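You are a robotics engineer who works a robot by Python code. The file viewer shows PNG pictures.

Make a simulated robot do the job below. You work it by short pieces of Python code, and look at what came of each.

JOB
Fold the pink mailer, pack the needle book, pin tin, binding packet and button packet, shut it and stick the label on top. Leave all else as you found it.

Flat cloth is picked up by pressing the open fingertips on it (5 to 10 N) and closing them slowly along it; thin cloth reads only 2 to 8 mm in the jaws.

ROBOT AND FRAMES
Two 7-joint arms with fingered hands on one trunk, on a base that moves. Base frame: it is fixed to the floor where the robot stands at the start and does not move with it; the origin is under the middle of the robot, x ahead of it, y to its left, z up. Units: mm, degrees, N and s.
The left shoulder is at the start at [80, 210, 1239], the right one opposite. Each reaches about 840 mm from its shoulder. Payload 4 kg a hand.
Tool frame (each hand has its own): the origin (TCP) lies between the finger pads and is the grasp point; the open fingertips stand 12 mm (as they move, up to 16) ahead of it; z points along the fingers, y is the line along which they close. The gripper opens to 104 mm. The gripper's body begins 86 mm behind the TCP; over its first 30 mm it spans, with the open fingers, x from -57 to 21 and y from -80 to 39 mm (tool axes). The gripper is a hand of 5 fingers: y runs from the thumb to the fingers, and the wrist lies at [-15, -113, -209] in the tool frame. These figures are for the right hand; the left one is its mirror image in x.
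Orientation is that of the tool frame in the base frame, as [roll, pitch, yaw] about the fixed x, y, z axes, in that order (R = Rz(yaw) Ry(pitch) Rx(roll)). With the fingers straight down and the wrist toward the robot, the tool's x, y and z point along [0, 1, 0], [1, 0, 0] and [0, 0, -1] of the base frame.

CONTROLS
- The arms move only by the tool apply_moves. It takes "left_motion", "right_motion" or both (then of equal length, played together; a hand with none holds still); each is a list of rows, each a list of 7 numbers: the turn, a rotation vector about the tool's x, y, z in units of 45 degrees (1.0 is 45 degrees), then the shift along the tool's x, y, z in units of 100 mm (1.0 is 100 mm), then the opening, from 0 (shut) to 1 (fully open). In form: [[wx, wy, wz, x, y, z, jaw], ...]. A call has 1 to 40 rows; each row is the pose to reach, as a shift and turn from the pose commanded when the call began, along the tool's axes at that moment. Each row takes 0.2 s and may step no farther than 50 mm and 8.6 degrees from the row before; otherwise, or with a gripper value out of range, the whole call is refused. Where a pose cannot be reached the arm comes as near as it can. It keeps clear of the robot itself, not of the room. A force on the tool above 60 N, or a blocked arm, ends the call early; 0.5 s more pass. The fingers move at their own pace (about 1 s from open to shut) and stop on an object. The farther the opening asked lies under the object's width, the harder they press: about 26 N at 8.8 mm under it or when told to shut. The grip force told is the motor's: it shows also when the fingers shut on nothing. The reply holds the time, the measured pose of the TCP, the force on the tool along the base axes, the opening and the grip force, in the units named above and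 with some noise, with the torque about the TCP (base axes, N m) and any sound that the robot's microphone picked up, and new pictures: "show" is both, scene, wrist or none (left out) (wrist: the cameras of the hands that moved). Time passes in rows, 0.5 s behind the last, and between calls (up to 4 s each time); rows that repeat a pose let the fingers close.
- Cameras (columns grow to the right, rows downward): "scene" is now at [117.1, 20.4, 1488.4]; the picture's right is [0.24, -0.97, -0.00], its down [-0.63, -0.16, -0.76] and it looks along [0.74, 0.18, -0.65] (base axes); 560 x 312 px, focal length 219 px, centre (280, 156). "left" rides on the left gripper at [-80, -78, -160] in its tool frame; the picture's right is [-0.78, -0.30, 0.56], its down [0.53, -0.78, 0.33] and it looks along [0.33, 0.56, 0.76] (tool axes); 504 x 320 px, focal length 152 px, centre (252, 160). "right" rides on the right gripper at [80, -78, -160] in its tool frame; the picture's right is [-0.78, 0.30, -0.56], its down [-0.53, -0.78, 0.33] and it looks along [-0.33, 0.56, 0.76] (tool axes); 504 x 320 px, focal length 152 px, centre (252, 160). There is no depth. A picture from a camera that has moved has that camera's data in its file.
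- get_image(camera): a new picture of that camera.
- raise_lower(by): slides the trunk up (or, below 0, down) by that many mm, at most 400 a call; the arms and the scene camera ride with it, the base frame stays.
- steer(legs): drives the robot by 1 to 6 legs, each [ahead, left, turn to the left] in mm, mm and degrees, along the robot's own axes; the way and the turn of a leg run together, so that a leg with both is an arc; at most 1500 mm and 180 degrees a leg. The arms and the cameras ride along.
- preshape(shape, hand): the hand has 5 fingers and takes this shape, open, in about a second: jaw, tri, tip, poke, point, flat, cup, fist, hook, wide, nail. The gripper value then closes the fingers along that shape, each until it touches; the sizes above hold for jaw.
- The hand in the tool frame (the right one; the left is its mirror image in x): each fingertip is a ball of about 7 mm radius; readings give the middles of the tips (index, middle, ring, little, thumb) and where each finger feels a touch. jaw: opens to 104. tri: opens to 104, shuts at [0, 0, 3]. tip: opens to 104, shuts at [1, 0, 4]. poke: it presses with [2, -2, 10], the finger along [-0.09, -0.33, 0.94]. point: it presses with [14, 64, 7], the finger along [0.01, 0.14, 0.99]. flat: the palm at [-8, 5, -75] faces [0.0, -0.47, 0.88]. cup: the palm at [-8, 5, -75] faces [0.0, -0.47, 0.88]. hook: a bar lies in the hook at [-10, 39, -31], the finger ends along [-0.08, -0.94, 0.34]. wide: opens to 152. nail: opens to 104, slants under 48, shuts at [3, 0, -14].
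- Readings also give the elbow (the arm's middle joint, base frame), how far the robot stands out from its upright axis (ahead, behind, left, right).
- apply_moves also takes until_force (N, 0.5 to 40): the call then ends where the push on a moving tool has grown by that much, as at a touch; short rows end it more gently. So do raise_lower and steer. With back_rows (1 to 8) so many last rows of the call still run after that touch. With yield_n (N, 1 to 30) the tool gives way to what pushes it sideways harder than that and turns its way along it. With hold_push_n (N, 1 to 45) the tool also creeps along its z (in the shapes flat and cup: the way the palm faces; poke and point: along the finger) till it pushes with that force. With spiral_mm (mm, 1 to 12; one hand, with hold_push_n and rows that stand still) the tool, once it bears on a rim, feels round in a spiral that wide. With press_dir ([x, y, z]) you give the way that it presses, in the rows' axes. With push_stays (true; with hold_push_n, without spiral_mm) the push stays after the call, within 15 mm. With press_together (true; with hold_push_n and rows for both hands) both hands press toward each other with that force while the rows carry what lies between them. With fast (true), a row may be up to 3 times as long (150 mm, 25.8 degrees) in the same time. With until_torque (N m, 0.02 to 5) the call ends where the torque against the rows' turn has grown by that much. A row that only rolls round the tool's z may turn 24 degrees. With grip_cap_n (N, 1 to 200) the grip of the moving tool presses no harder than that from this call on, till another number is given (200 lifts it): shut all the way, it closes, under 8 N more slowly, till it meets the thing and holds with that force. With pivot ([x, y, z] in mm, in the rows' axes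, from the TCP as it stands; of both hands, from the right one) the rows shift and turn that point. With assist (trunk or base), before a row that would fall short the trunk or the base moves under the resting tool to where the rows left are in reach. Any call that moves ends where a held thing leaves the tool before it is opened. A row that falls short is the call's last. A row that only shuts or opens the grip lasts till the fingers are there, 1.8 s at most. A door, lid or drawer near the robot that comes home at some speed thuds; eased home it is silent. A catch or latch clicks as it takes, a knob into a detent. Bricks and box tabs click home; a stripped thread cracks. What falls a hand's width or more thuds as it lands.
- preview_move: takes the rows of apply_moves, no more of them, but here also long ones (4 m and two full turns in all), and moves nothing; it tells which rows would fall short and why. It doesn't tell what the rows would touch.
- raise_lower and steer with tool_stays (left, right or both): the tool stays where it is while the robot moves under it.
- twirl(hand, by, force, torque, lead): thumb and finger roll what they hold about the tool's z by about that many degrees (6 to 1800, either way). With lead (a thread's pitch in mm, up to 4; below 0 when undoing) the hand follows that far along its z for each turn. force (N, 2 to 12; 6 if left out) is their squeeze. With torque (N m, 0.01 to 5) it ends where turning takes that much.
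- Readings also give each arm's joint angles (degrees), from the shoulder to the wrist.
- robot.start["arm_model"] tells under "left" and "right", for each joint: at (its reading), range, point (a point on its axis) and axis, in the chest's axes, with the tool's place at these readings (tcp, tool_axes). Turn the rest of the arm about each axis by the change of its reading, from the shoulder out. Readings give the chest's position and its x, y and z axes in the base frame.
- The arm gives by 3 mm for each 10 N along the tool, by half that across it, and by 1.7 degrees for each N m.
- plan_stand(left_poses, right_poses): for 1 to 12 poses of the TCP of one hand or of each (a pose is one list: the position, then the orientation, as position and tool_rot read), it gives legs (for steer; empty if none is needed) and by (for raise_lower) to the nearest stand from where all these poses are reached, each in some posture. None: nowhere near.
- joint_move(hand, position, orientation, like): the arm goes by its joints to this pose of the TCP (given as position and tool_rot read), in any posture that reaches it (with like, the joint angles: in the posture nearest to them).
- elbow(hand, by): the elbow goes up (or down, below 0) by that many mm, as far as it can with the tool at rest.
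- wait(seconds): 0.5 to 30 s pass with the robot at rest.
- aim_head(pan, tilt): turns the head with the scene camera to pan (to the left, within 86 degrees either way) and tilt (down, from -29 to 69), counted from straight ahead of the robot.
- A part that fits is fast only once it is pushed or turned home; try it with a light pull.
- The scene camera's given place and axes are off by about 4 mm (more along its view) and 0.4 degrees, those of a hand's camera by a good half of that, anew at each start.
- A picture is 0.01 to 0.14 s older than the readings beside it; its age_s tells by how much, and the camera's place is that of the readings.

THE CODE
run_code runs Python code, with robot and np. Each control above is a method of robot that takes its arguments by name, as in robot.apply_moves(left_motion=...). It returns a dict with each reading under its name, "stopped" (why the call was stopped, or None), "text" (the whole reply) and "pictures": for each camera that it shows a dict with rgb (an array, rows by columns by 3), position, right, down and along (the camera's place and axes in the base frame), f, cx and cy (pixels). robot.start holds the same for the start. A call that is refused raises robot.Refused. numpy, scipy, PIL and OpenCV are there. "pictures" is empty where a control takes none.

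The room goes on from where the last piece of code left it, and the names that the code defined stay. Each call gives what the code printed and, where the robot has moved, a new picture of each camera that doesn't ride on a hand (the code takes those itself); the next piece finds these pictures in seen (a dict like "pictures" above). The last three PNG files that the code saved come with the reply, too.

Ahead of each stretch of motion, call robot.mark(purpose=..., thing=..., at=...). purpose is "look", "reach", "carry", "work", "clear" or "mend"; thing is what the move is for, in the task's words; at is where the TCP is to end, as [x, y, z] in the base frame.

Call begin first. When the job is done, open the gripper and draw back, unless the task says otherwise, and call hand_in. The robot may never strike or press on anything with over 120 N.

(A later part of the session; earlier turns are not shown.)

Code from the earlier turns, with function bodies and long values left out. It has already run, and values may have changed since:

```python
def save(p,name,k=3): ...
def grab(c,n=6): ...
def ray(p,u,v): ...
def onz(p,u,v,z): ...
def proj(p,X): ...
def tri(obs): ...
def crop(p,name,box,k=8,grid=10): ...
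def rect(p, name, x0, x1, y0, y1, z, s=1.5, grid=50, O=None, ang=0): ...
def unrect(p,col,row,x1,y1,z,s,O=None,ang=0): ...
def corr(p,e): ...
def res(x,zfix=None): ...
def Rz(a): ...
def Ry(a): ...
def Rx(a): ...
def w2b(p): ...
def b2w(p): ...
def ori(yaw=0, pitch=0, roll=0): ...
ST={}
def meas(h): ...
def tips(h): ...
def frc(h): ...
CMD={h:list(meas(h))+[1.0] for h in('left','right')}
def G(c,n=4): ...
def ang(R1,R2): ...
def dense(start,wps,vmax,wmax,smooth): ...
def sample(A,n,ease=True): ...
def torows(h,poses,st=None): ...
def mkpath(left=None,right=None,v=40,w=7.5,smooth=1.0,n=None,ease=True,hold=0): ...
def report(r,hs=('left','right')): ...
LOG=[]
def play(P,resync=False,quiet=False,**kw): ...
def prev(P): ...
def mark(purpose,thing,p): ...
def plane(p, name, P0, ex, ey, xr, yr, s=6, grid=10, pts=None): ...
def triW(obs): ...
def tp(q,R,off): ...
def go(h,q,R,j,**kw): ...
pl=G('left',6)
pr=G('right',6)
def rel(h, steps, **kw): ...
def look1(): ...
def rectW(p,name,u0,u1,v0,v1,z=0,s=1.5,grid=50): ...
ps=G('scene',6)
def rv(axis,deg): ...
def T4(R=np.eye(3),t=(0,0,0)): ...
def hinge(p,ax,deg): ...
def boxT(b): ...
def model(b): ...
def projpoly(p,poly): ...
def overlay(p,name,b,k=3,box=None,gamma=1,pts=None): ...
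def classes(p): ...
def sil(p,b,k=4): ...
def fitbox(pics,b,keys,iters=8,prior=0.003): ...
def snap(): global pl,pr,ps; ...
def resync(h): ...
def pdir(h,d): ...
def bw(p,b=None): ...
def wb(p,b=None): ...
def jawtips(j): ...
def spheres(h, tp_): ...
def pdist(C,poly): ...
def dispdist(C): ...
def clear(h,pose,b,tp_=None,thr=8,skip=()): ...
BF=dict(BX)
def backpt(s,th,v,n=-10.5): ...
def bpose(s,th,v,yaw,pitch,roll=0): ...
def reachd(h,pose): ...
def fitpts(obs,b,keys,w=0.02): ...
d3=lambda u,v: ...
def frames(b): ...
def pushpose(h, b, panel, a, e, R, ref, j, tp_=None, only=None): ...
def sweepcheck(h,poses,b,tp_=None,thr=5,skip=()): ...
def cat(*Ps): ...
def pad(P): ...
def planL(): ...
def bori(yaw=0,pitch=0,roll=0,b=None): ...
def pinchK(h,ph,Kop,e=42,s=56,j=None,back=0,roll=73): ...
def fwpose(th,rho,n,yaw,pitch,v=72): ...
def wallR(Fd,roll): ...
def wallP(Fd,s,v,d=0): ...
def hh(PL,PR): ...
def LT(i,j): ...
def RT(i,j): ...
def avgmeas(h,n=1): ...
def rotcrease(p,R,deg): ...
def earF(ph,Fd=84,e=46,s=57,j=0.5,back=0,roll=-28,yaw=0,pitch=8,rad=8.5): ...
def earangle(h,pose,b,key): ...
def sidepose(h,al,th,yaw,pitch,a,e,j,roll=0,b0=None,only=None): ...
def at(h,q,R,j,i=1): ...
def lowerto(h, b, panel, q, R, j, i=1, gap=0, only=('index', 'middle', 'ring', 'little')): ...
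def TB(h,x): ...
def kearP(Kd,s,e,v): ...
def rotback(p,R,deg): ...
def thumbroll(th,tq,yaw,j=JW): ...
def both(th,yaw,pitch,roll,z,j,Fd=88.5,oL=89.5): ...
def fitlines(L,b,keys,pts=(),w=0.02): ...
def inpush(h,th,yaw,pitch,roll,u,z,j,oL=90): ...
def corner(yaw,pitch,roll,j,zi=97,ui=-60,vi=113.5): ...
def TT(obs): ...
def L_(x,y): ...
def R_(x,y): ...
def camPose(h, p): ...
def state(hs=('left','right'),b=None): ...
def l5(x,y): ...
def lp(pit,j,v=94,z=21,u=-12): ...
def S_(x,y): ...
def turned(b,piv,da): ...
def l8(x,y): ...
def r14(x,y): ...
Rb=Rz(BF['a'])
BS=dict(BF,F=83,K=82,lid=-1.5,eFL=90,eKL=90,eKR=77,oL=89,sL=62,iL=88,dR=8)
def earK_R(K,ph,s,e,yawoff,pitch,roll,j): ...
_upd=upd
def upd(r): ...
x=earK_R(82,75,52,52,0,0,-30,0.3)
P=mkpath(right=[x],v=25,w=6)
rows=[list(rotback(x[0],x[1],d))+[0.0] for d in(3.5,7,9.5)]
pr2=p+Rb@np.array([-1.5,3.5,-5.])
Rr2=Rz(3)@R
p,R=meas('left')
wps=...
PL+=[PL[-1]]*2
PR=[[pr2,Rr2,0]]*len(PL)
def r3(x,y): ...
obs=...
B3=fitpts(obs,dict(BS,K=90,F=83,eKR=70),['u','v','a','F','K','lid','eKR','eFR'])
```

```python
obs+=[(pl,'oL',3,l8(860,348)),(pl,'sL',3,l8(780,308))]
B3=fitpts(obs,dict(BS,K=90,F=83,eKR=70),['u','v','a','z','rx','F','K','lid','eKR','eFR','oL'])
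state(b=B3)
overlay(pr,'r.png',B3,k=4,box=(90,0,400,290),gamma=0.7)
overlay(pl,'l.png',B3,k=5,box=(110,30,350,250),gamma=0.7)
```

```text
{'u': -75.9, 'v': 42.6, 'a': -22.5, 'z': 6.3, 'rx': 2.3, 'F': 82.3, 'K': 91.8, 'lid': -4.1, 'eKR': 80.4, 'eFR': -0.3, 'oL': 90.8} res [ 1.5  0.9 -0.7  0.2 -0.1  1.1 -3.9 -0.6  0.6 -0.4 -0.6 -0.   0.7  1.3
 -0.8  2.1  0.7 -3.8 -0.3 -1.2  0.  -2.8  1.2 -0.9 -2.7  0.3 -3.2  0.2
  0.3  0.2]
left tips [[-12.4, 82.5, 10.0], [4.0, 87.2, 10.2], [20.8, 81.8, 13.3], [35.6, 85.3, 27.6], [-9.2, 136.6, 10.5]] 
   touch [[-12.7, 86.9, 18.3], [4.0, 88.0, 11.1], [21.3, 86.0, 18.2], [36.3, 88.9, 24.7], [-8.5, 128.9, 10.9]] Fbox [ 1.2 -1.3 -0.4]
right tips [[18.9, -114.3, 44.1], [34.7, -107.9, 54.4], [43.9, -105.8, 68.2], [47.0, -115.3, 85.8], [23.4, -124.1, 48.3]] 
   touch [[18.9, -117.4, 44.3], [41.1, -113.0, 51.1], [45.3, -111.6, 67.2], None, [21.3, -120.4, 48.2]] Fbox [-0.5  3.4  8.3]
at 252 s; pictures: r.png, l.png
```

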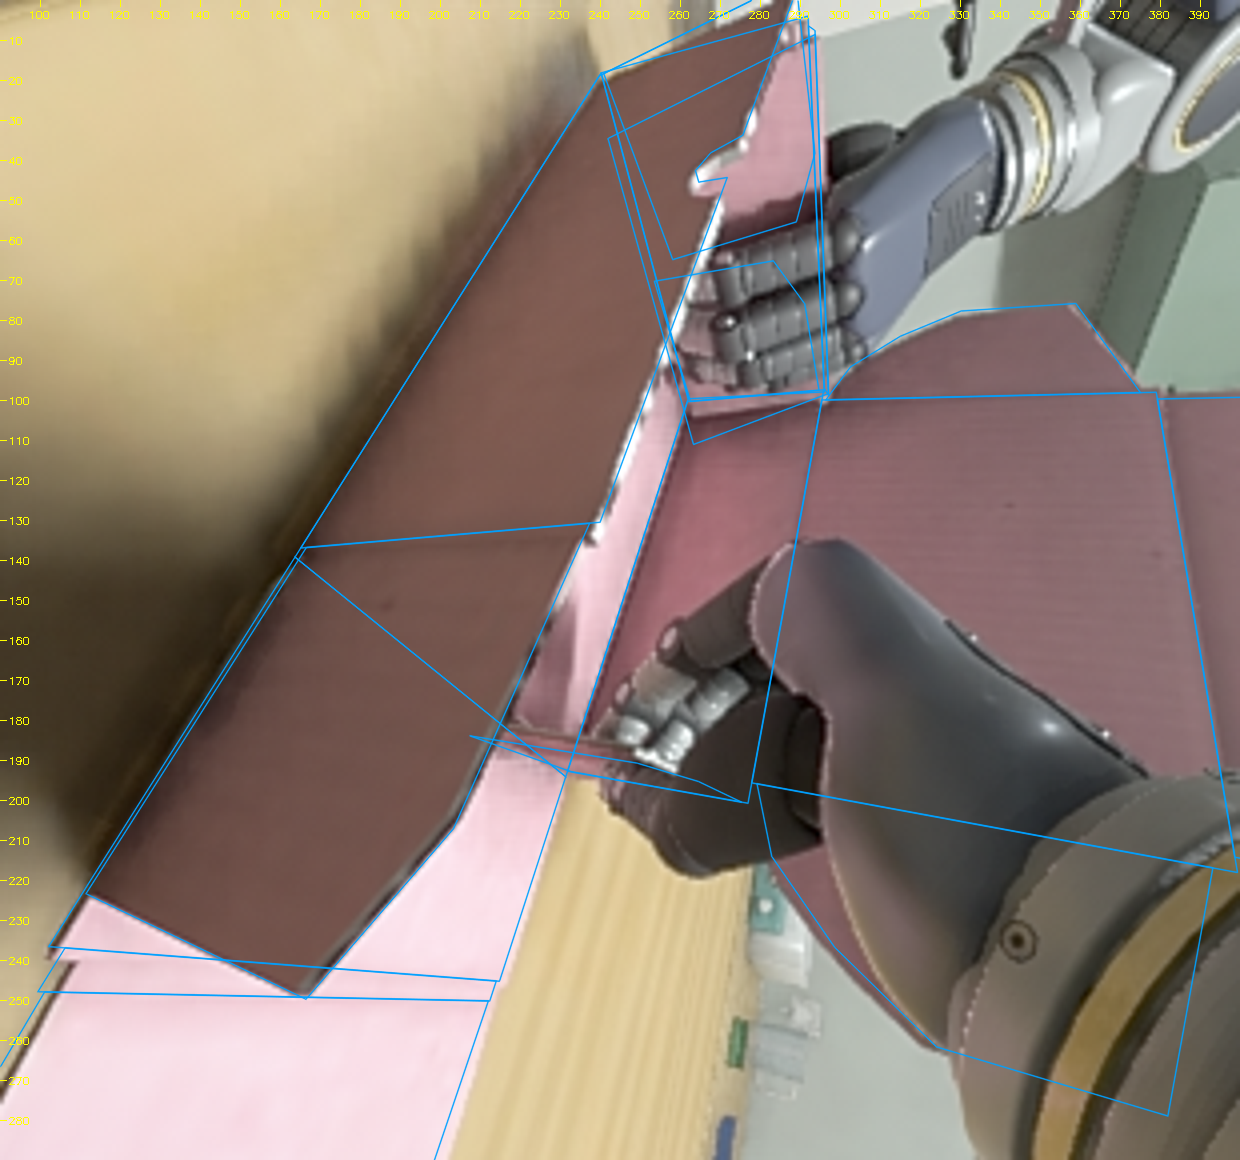

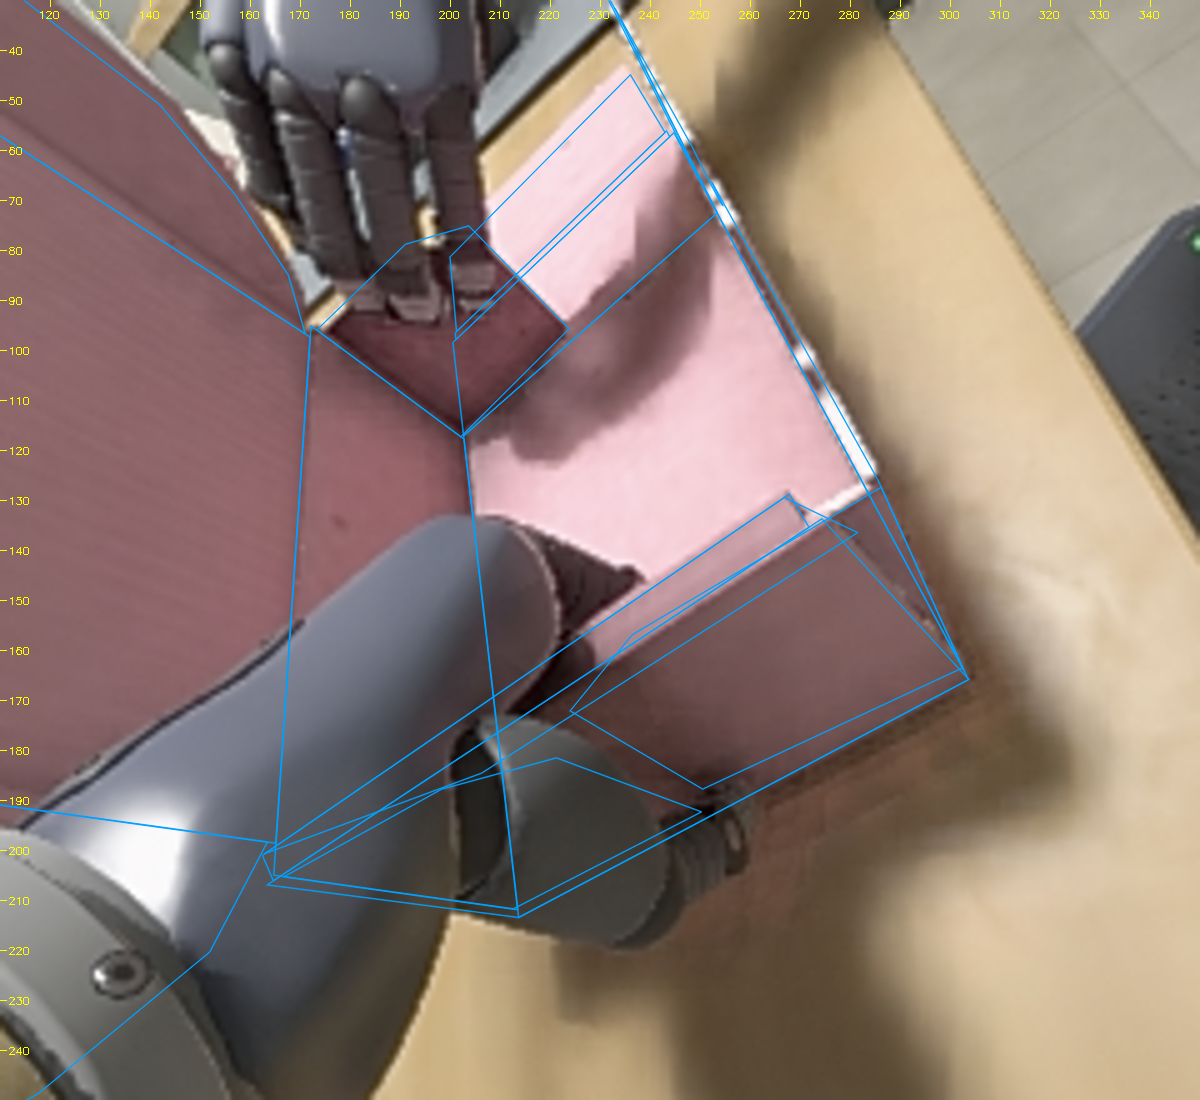

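```python
r=robot.wait(seconds=0.5); upd(r); LOG.append(r['text']); report(r); state(b=B3); print(ST['left_fingertips'])
```

```text
t 252.4 stopped: None
  left p [-38.9 154.6  25.8] err [0.6 1.7 0.3] aerr 1.1 F [-0.1  0.4  0.2] T [-0.03  0.04 -0.11] w 25.3 g 26.7 q [ 24.  60. -54.  44.  79. -96. -99.] elb [-283.  314.  225.]
  right p [-100.8  -77.4   51.1] err [1.1 0.2 3.9] aerr 0.6 F [0.1 0.5 8. ] T [0.03 0.03 0.08] w 2.5 g 25.6 q [ 15.   2. -41. 110.  -5. -58. -44.] elb [-512. -238.   86.]
  > left_mean force: [-0.87, 1.42, -0.13]
  > left_touch: [[-6.1, 18.2, 3.7], [10.7, 21.3, 6.5], [27.2, 20.7, 2.3], -, [-1.0, 0.1, -0.3]]
  > right_mean force: [-0.76, 1.1, 8.21]
  > right_touch: [[6.1, -1.6, 3.0], [-13.4, 3.0, 5.4], [-29.7, 5.1, 0.6], -, [1.1, -3.6, 1.7]]
left tips [[-13.1, 94.3, 13.2], [4.0, 94.1, 10.7], [19.6, 94.6, 15.5], [34.3, 89.2, 27.7], [-10.1, 123.5, 14.8]] 
   touch [[-14.1, 99.8, 11.5], [2.9, 97.4, 8.7], [19.3, 98.8, 12.9], None, [-9.7, 118.2, 15.1]] Fbox [-0.2  0.3  0.2]
right tips [[19.8, -116.9, 44.4], [34.8, -113.0, 54.3], [44.2, -110.8, 68.0], [48.0, -118.1, 86.0], [23.6, -127.4, 48.6]] 
   touch [[19.9, -119.6, 43.4], [36.9, -117.7, 54.1], [46.5, -117.3, 68.3], None, [22.5, -122.1, 47.6]] Fbox [-0.1  0.5  8. ]
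[[-5.4, 23.8, 2.1], [11.7, 24.7, 4.6], [27.3, 25.0, -0.2], [41.7, 31.3, -12.3], [-1.1, -5.2, -0.1]]
at 252 s; pictures: scene
```

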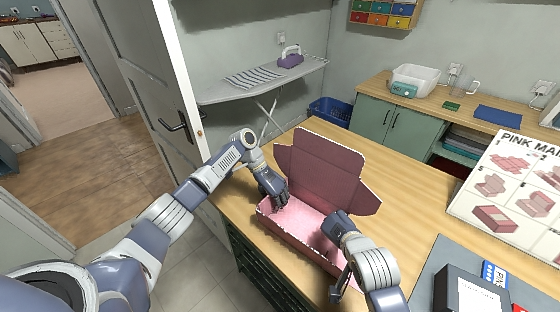

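```python
pr=G('right',10); ps=G('scene',10); pl=G('left',10)
overlay(pr,'r.png',None,k=10,box=(225,0,335,115),gamma=0.7)
overlay(ps,'s.png',None,k=20,box=(248,178,303,228),gamma=1.3)
overlay(pl,'l.png',None,k=16,box=(235,110,315,175),gamma=0.8)
```

```text
at 252 s; pictures: r.png, s.png, l.png
```

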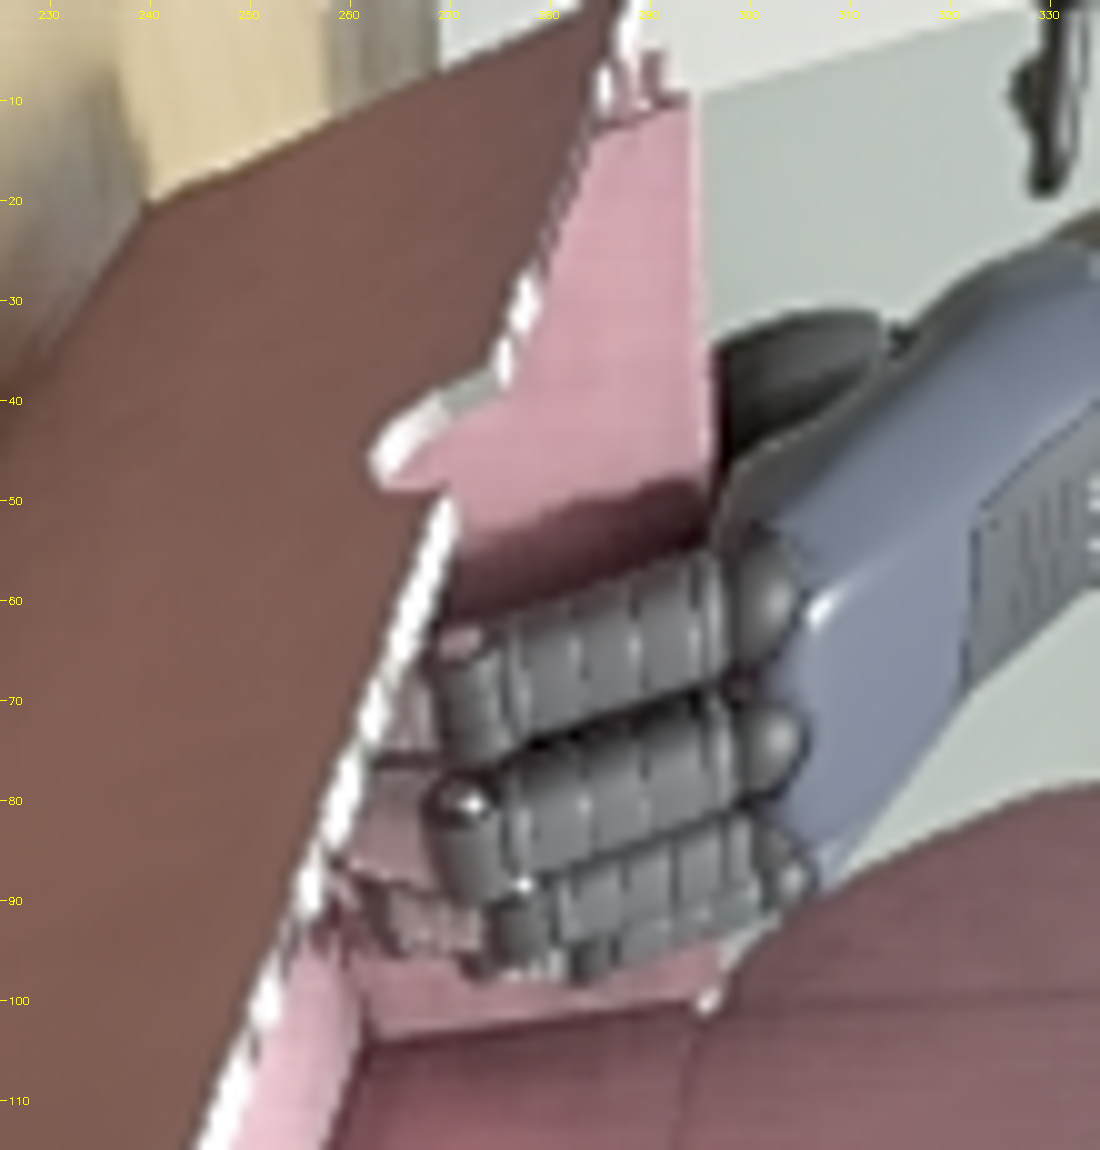

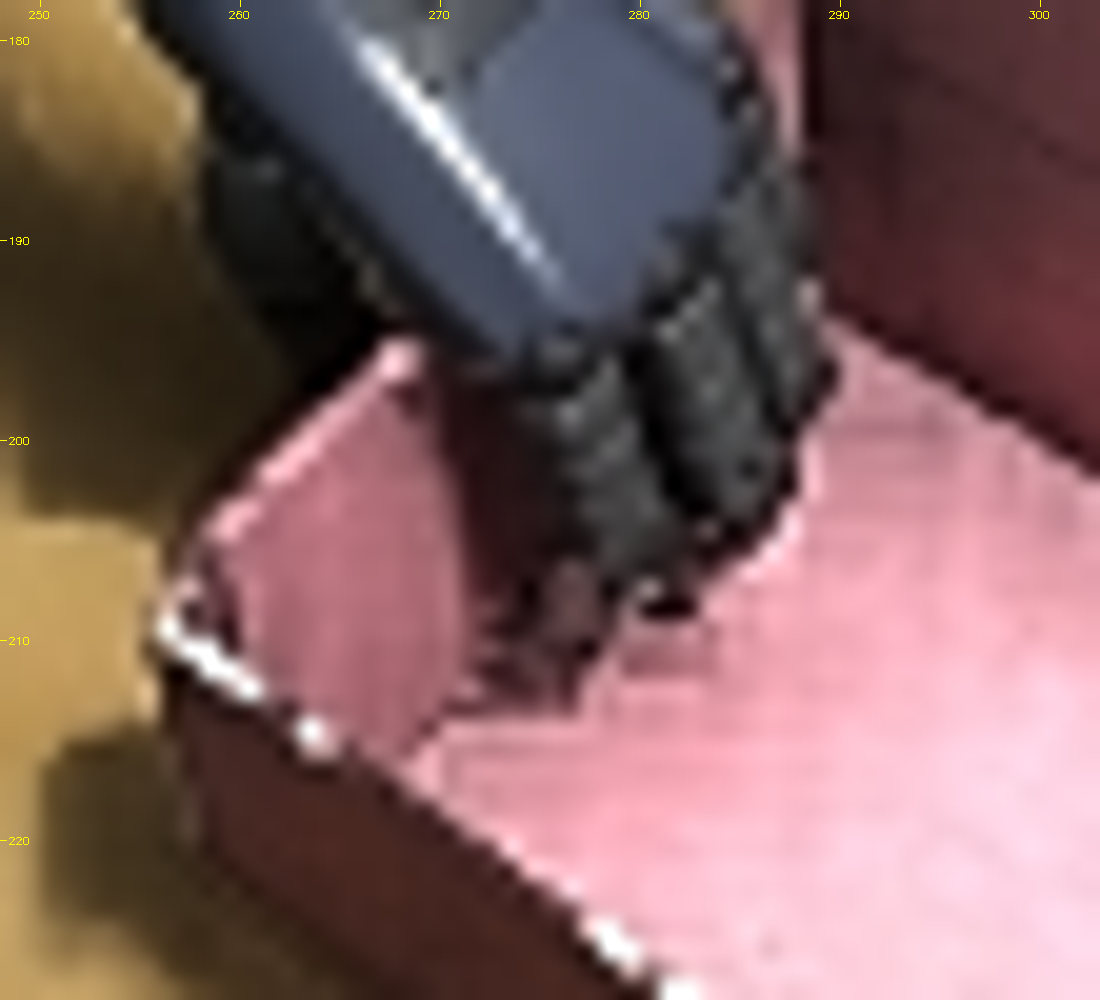

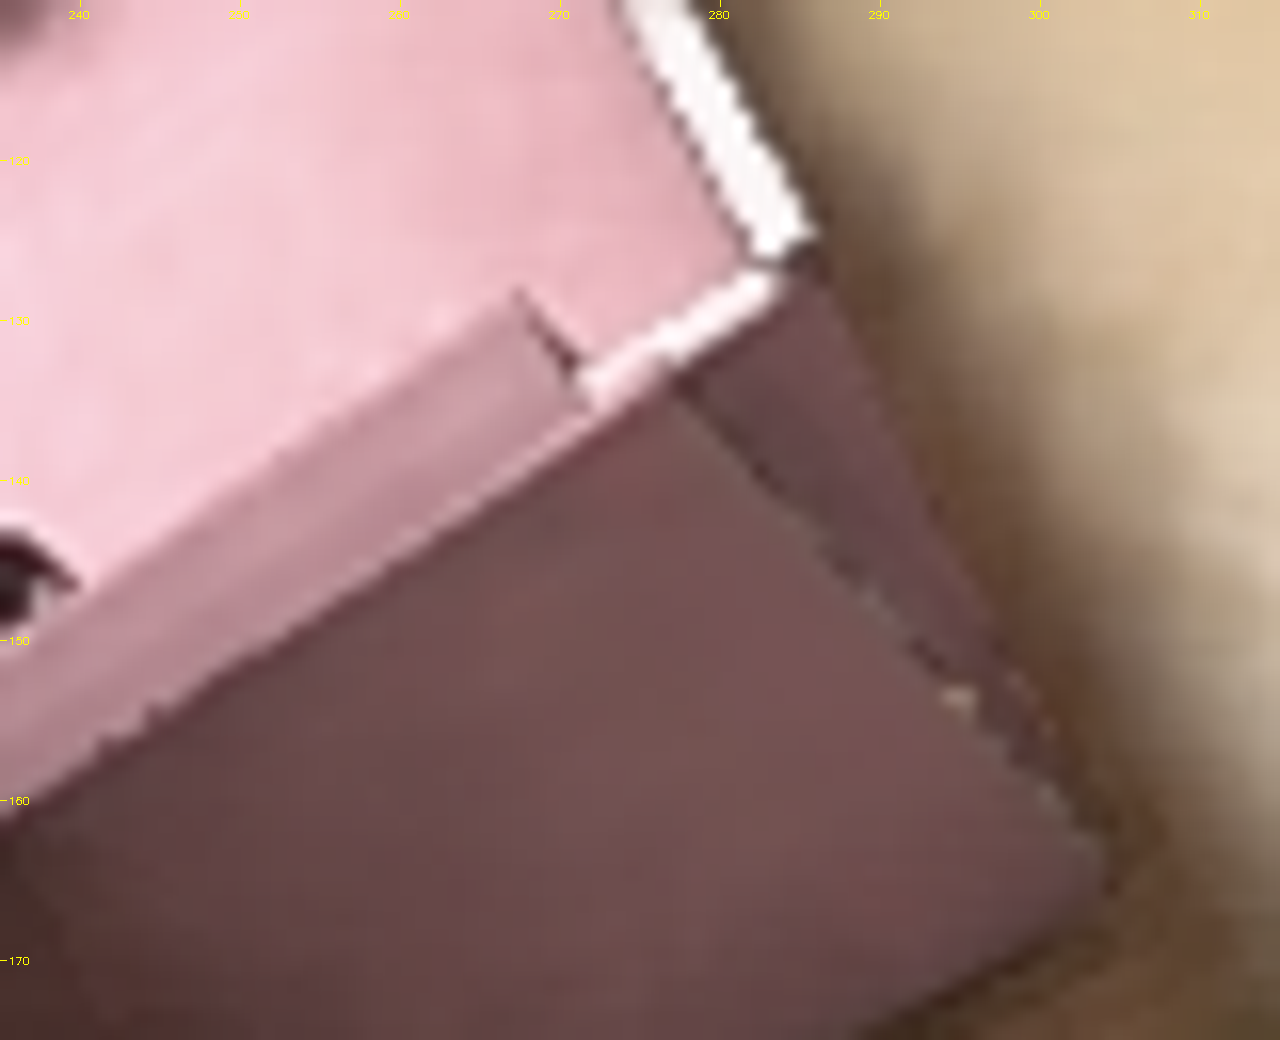

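```python
BF.update(u=-76.5,v=43.5,a=-22.5); Rb=Rz(BF['a']); BS=dict(BF,F=82.3,K=82.5,lid=-1.5,eFL=90,eKL=90,eKR=79,oL=89,sL=62,iL=90,dR=8)
def earTop(K,ph,e,up=7.0):
    f=frames(dict(BF,K=K,eKR=ph))['eKR']; return wb(f[0]+(76-0.06*e+up)*f[1]+e*f[2],BF)
for K,yaw,pit,roll,e in[(82.5,-4,-4,0,46),(91,-4,-4,0,46),(91,-4,10,0,46),(91,-4,20,0,46),(91,-4,28,0,46),(91,-4,20,8,46)]:
    x=at('right',earTop(K,79,e),bori(yaw,pit,roll),1.0,1)
    print(K,pit,roll,TB('right',x).round().tolist(),clear('right',x,dict(BS,K=K,F=82.3 if pit<5 else 90),thr=10),round(reachd('right',x)))
    prev({'right':[x]})
```

```text
82.5 -4 0 [[42.0, -106.0, 87.0], [42.0, -123.0, 85.0], [42.0, -140.0, 89.0], [40.0, -155.0, 109.0], [-74.0, -104.0, 96.0]] {'middletip>eKR': -1} 356
1 rows: every row is in reach
right fingertips at the last pose, as now bent (base frame): [[705.0, 342.0, 942.0], [715.0, 327.0, 940.0], [723.0, 313.0, 944.0], [723.0, 297.0, 956.0], [698.0, 332.0, 943.0]]
91 -4 0 [[30.0, -106.0, 81.0], [30.0, -123.0, 79.0], [30.0, -140.0, 83.0], [27.0, -155.0, 103.0], [-87.0, -104.0, 90.0]] {'thumbtip>front': 2, 'thumbtip>eFR': 8, 'middletip>eKR': -1} 352
1 rows: every row is in reach
right fingertips at the last pose, as now bent (base frame): [[694.0, 337.0, 936.0], [703.0, 322.0, 934.0], [712.0, 308.0, 938.0], [711.0, 292.0, 950.0], [686.0, 328.0, 937.0]]
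91 10 0 [[30.0, -106.0, 80.0], [30.0, -123.0, 79.0], [29.0, -140.0, 84.0], [22.0, -155.0, 102.0], [-86.0, -104.0, 61.0]] {'thumb>front': -2, 'thumbtip>front': -2, 'thumb>eFR': 5, 'thumbtip>eFR': 4, 'middletip>eKR': -1} 348
1 rows: every row is in reach
right fingertips at the last pose, as now bent (base frame): [[694.0, 337.0, 922.0], [704.0, 323.0, 921.0], [711.0, 308.0, 927.0], [708.0, 292.0, 936.0], [687.0, 328.0, 920.0]]
91 20 0 [[30.0, -106.0, 80.0], [30.0, -123.0, 79.0], [28.0, -140.0, 84.0], [18.0, -155.0, 100.0], [-81.0, -105.0, 41.0]] {'thumb>front': -5, 'thumbtip>front': -6, 'thumb>eFR': 3, 'thumbtip>eFR': 1, 'middletip>eKR': -1} 357
1 rows: every row is in reach
right fingertips at the last pose, as now bent (base frame): [[696.0, 338.0, 912.0], [706.0, 323.0, 912.0], [713.0, 309.0, 918.0], [708.0, 292.0, 926.0], [689.0, 329.0, 909.0]]
91 28 0 [[30.0, -106.0, 80.0], [30.0, -123.0, 79.0], [28.0, -140.0, 83.0], [15.0, -154.0, 99.0], [-74.0, -105.0, 26.0]] {'thumb>front': -8, 'thumbtip>front': -10, 'thumb>eFR': 2, 'thumbtip>eFR': 0, 'middletip>eKR': -1} 371
1 rows: every row is in reach
right fingertips at the last pose, as now bent (base frame): [[699.0, 339.0, 905.0], [709.0, 324.0, 906.0], [715.0, 309.0, 912.0], [709.0, 292.0, 919.0], [693.0, 330.0, 900.0]]
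91 20 8 [[30.0, -106.0, 82.0], [30.0, -123.0, 79.0], [28.0, -141.0, 81.0], [18.0, -157.0, 96.0], [-80.0, -99.0, 43.0]] {'thumb>front': -5, 'thumbtip>front': -6, 'thumb>eFR': 5, 'thumbtip>eFR': 5, 'middletip>eKR': -1} 341
1 rows: every row is in reach
right fingertips at the last pose, as now bent (base frame): [[695.0, 340.0, 915.0], [705.0, 326.0, 912.0], [712.0, 310.0, 916.0], [708.0, 292.0, 922.0], [688.0, 331.0, 911.0]]
at 252 s; pictures: scene
```

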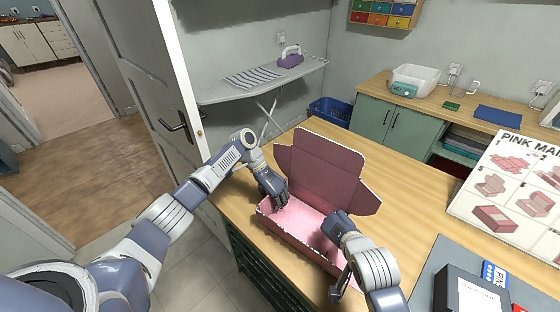

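```python
p,R,j=CMD['left']; pn=bw([-5,101,24],BF); Rn=bori(-90,0)
print(wb(p,BF))
mark('mend','pink mailer',pn)
r=play({'left':[[(p+pn)/2,Rn,0.35],[pn,Rn,0.42]]},quiet=True); state()
p,R=meas('right'); CMD['right']=[p-0.5*frc('right'),R,0]
hov=[bw([-32,-110,118],BF),bori(-4,8,4),1.0]
wps=[[p,R,0.25],[p-R[:,2]*52+Rb@np.array([0,0,0]),R,0.35],[bw([-22,-116,118],BF),bori(35,4,-10),0.7],hov]
P=mkpath(right=wps,v=35,w=8,smooth=0.7)
sweepcheck('right',P['right'],dict(BS,K=86),thr=6); hh([CMD['left']]*len(P['right']),P['right']); prev(P)
mark('reach','pink mailer',bw([-27,-110,68],BF))
r=play(P,quiet=True)
r=robot.preshape(shape='wide',hand='right'); upd(r); LOG.append(r['text']); report(r); print(ST['right_fingertips']); state()
snap()
overlay(pr,'r.png',BS,k=4,box=(100,30,400,290),gamma=0.7)
overlay(pl,'l.png',BS,k=5,box=(110,0,350,240),gamma=0.7)
```

```text
[ -7.67579025 115.26283692  24.        ]
left tips [[-10.4, 70.2, 21.9], [7.1, 71.8, 21.0], [22.6, 71.7, 25.3], [38.7, 65.6, 36.7], [-4.4, 120.5, 24.6]] 
   touch [None, [7.2, 77.6, 18.6], None, None, None] Fbox [ 0.3 -0.6  0.1]
right tips [[21.2, -116.4, 43.9], [35.9, -116.7, 54.1], [44.3, -115.6, 68.5], [49.3, -121.9, 85.8], [24.5, -129.4, 47.9]] 
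   touch [[21.8, -121.0, 43.9], [35.3, -121.6, 55.3], [45.5, -121.5, 67.9], None, [24.8, -125.3, 49.0]] Fbox [0.1 1.4 7.3]
right 16 rows; near: {'middletip>eKR': (4, 0), 'ringtip>eKR': (1, 0), 'littletip>eKR': (4, 0), 'thumb>eKR': (5, 0), 'thumbtip>eKR': (-1, 0)}
hand to hand (119, 1, 'middle', 'middle')
16 rows: every row is in reach
right fingertips at the last pose, as now bent (base frame): [[691.0, 334.0, 968.0], [699.0, 319.0, 966.0], [706.0, 304.0, 970.0], [705.0, 288.0, 979.0], [682.0, 325.0, 966.0]]
t 258.4 stopped: None
  left p [-41.4 140.   26.5] err [1.1 1.3 1. ] aerr 1.3 F [-0.1 -0.6  0.9] T [ 0.03  0.02 -0.01] w 43.2 g 0.1 q [ 23.  60. -54.  44.  79. -96. -99.] elb [-281.  305.  225.]
  right p [-148.1  -45.7  119.9] err [0.  0.1 0.4] aerr 0.4 F [-0.5 -0.1  0.2] T [-0.02  0.04 -0.02] w 151.1 g 0.2 q [ -16.   26.  -35.  109.  -30. -112.   62.] elb [-393. -205.  110.]
  > left_touch: [-, [10.8, 22.1, 6.8], -, -, -]
[[5.7, 80.9, -13.5], [-11.4, 82.0, -12.2], [-27.6, 78.6, -14.8], [-44.4, 74.2, -33.1], [2.2, -83.0, -14.3]]
left tips [[-10.8, 73.9, 21.2], [6.0, 74.6, 20.9], [22.7, 73.1, 23.6], [37.0, 70.6, 36.6], [-4.9, 133.0, 22.3]] 
   touch [None, [6.5, 80.7, 17.7], None, None, None] Fbox [ 0.1 -0.6  0.9]
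right tips [[46.4, -111.1, 143.0], [46.6, -128.1, 140.6], [41.8, -144.1, 141.6], [33.8, -161.6, 157.9], [-115.9, -102.3, 121.6]] 
   touch [None, None, None, None, None] Fbox [-0.4 -0.3  0.2]
at 258 s; pictures: scene, r.png, l.png
```

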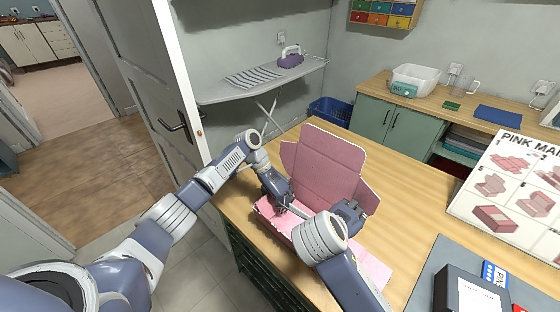

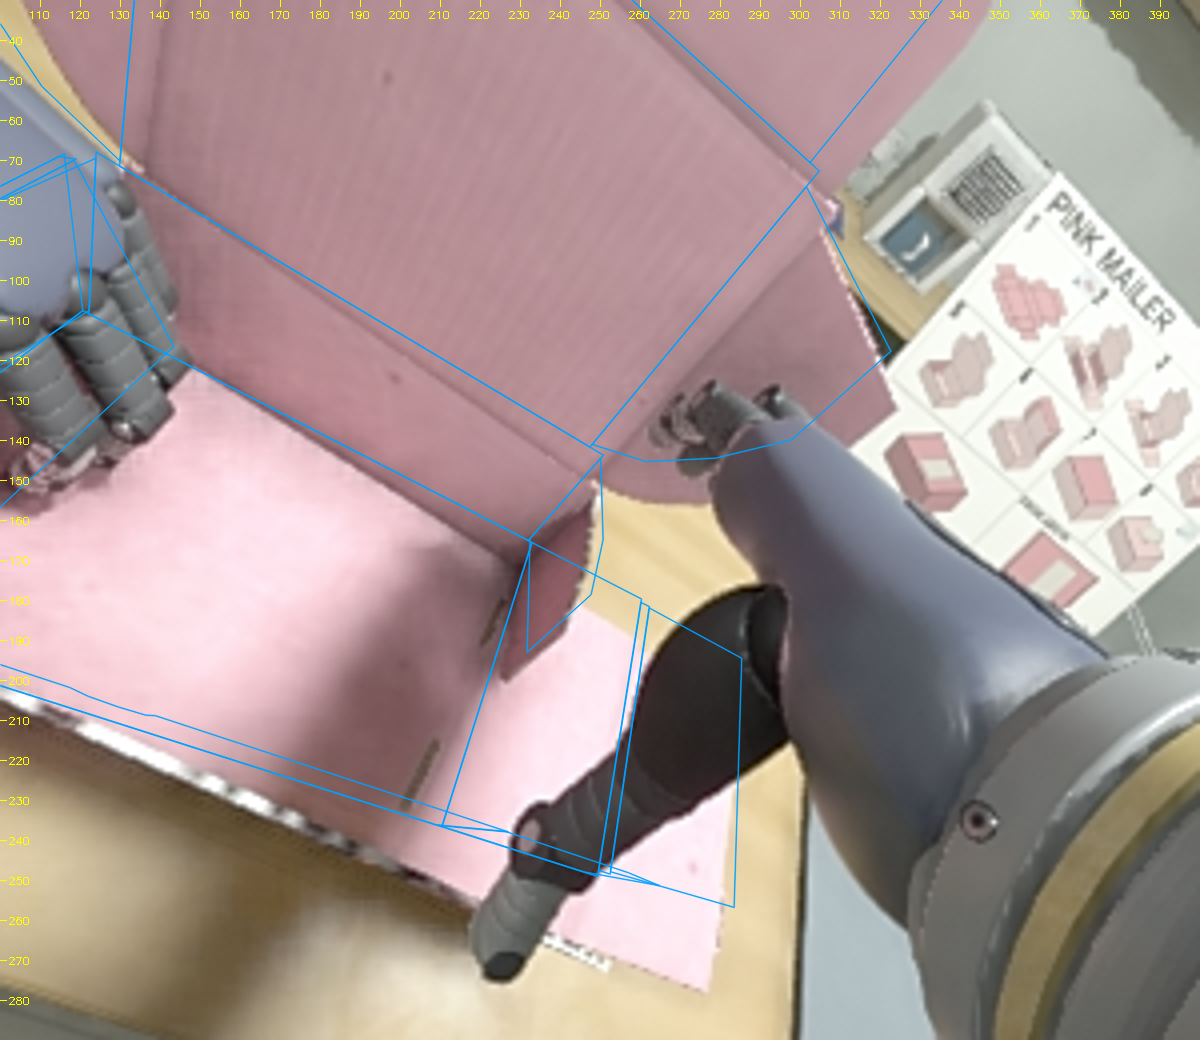

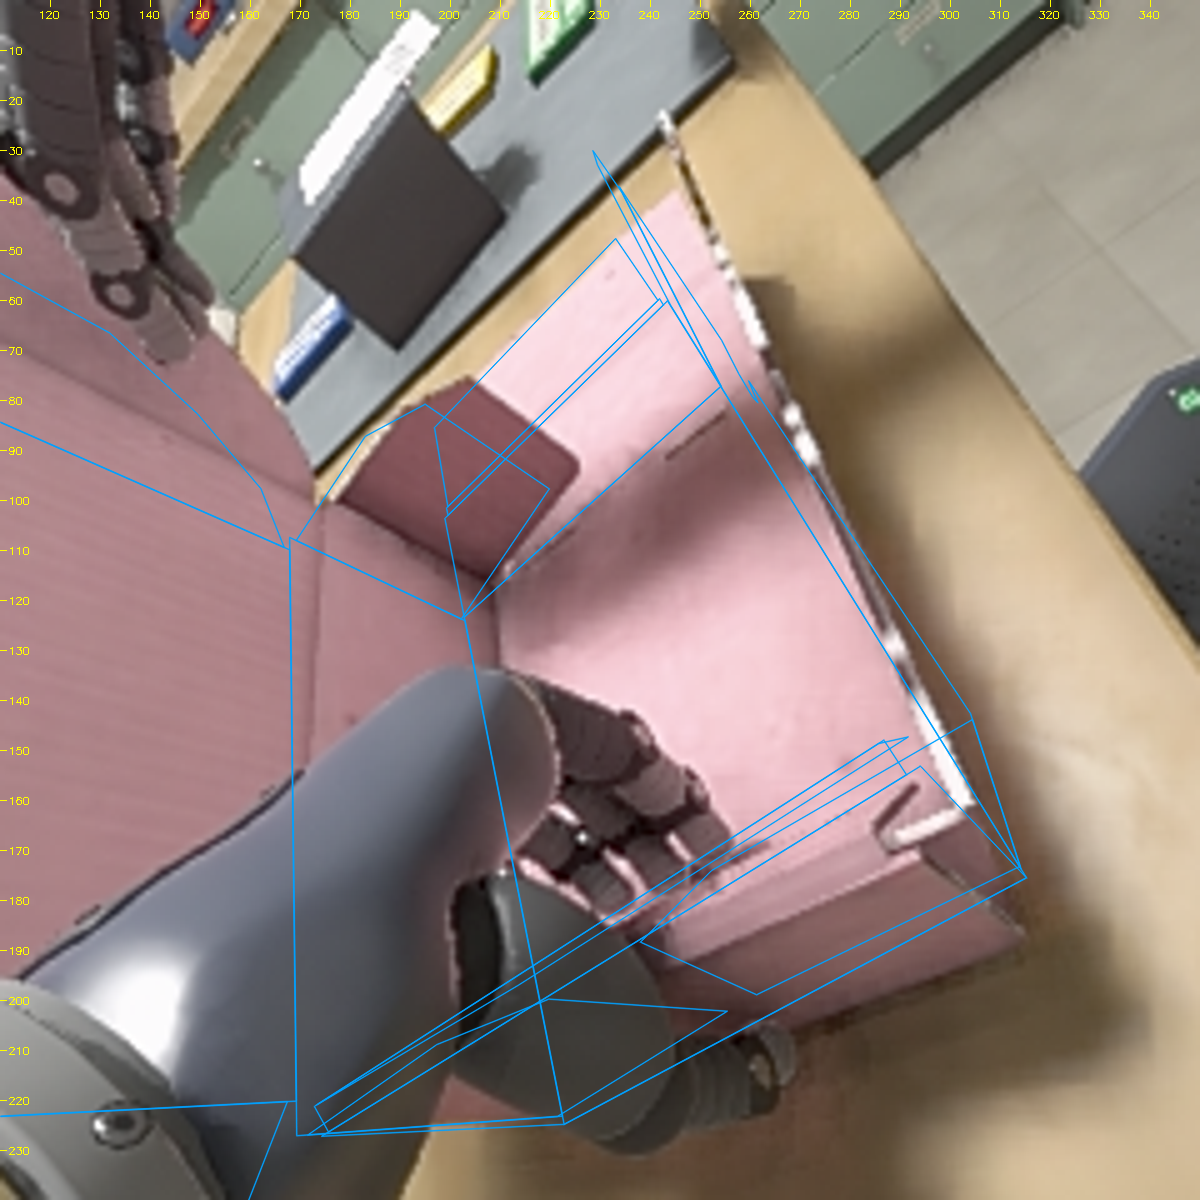

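```python
def r4(x,y): return (100+x/4,30+y/4)
def l5(x,y): return (110+x/5,y/5)
obs=[(pl,'front',2,l5(966,803)),(pl,'oL',0,l5(1025,937)),(pl,'bottom',1,l5(497,582)),(pl,'back',1,l5(335,500)),(pl,'eKR',4,l5(582,467)),(pl,'eKR',3,l5(470,377)),(pl,'iR',3,l5(677,190)),(pl,'eFR',3,l5(663,113)),(pl,'oL',3,l5(918,852)),
     (pr,'eKR',4,r4(503,683)),(pr,'eKR',3,r4(566,630)),(pr,'back',1,r4(595,482)),(pr,'bottom',1,r4(513,565)),(pr,'iR',3,r4(708,992)),(pr,'dR',2,r4(897,408)),(pr,'eFR',3,r4(612,967)),(pr,'lid',3,r4(145,172))]
B3=fitpts(obs,dict(BS),['u','v','a','F','K','lid','eKR','dR','oL'])
state(b=B3)
overlay(pr,'r.png',B3,k=12,box=(205,120,305,215),gamma=0.7)
overlay(pl,'l.png',B3,k=5,box=(110,0,350,240),gamma=0.7)
overlay(ps,'s.png',B3,k=6,box=(235,115,405,312),gamma=0.8)
```

```text
{'u': -81.0, 'v': 50.3, 'a': -28.9, 'F': 82.4, 'K': 82.4, 'lid': -4.0, 'eKR': 81.9, 'dR': 43.4, 'oL': 89.1} res [ 1.5  0.4  0.3 -0.  -0.9  0.7 -3.  -0.6  1.3 -0.3 -1.1 -0.8  0.3  0.1
 -0.4  1.2 -0.5  0.2 -0.7  0.6  0.1 -0.2  2.1  1.5  3.7  2.  -0.1  0.2
  0.   0.   0.6 -0.9 -0.2 -0.3]
left tips [[-11.8, 68.5, 21.2], [4.8, 71.0, 20.9], [21.5, 71.4, 23.6], [36.0, 70.5, 36.6], [-12.6, 127.8, 22.3]] 
   touch [None, [4.6, 77.2, 17.7], None, None, None] Fbox [ 0.2 -0.6  0.9]
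right tips [[65.8, -108.9, 143.0], [67.8, -125.8, 140.6], [64.9, -142.3, 141.6], [58.9, -160.6, 157.9], [-96.5, -118.4, 121.6]] 
   touch [None, None, None, None, None] Fbox [-0.4 -0.3  0.2]
at 258 s; pictures: r.png, l.png, s.png
```

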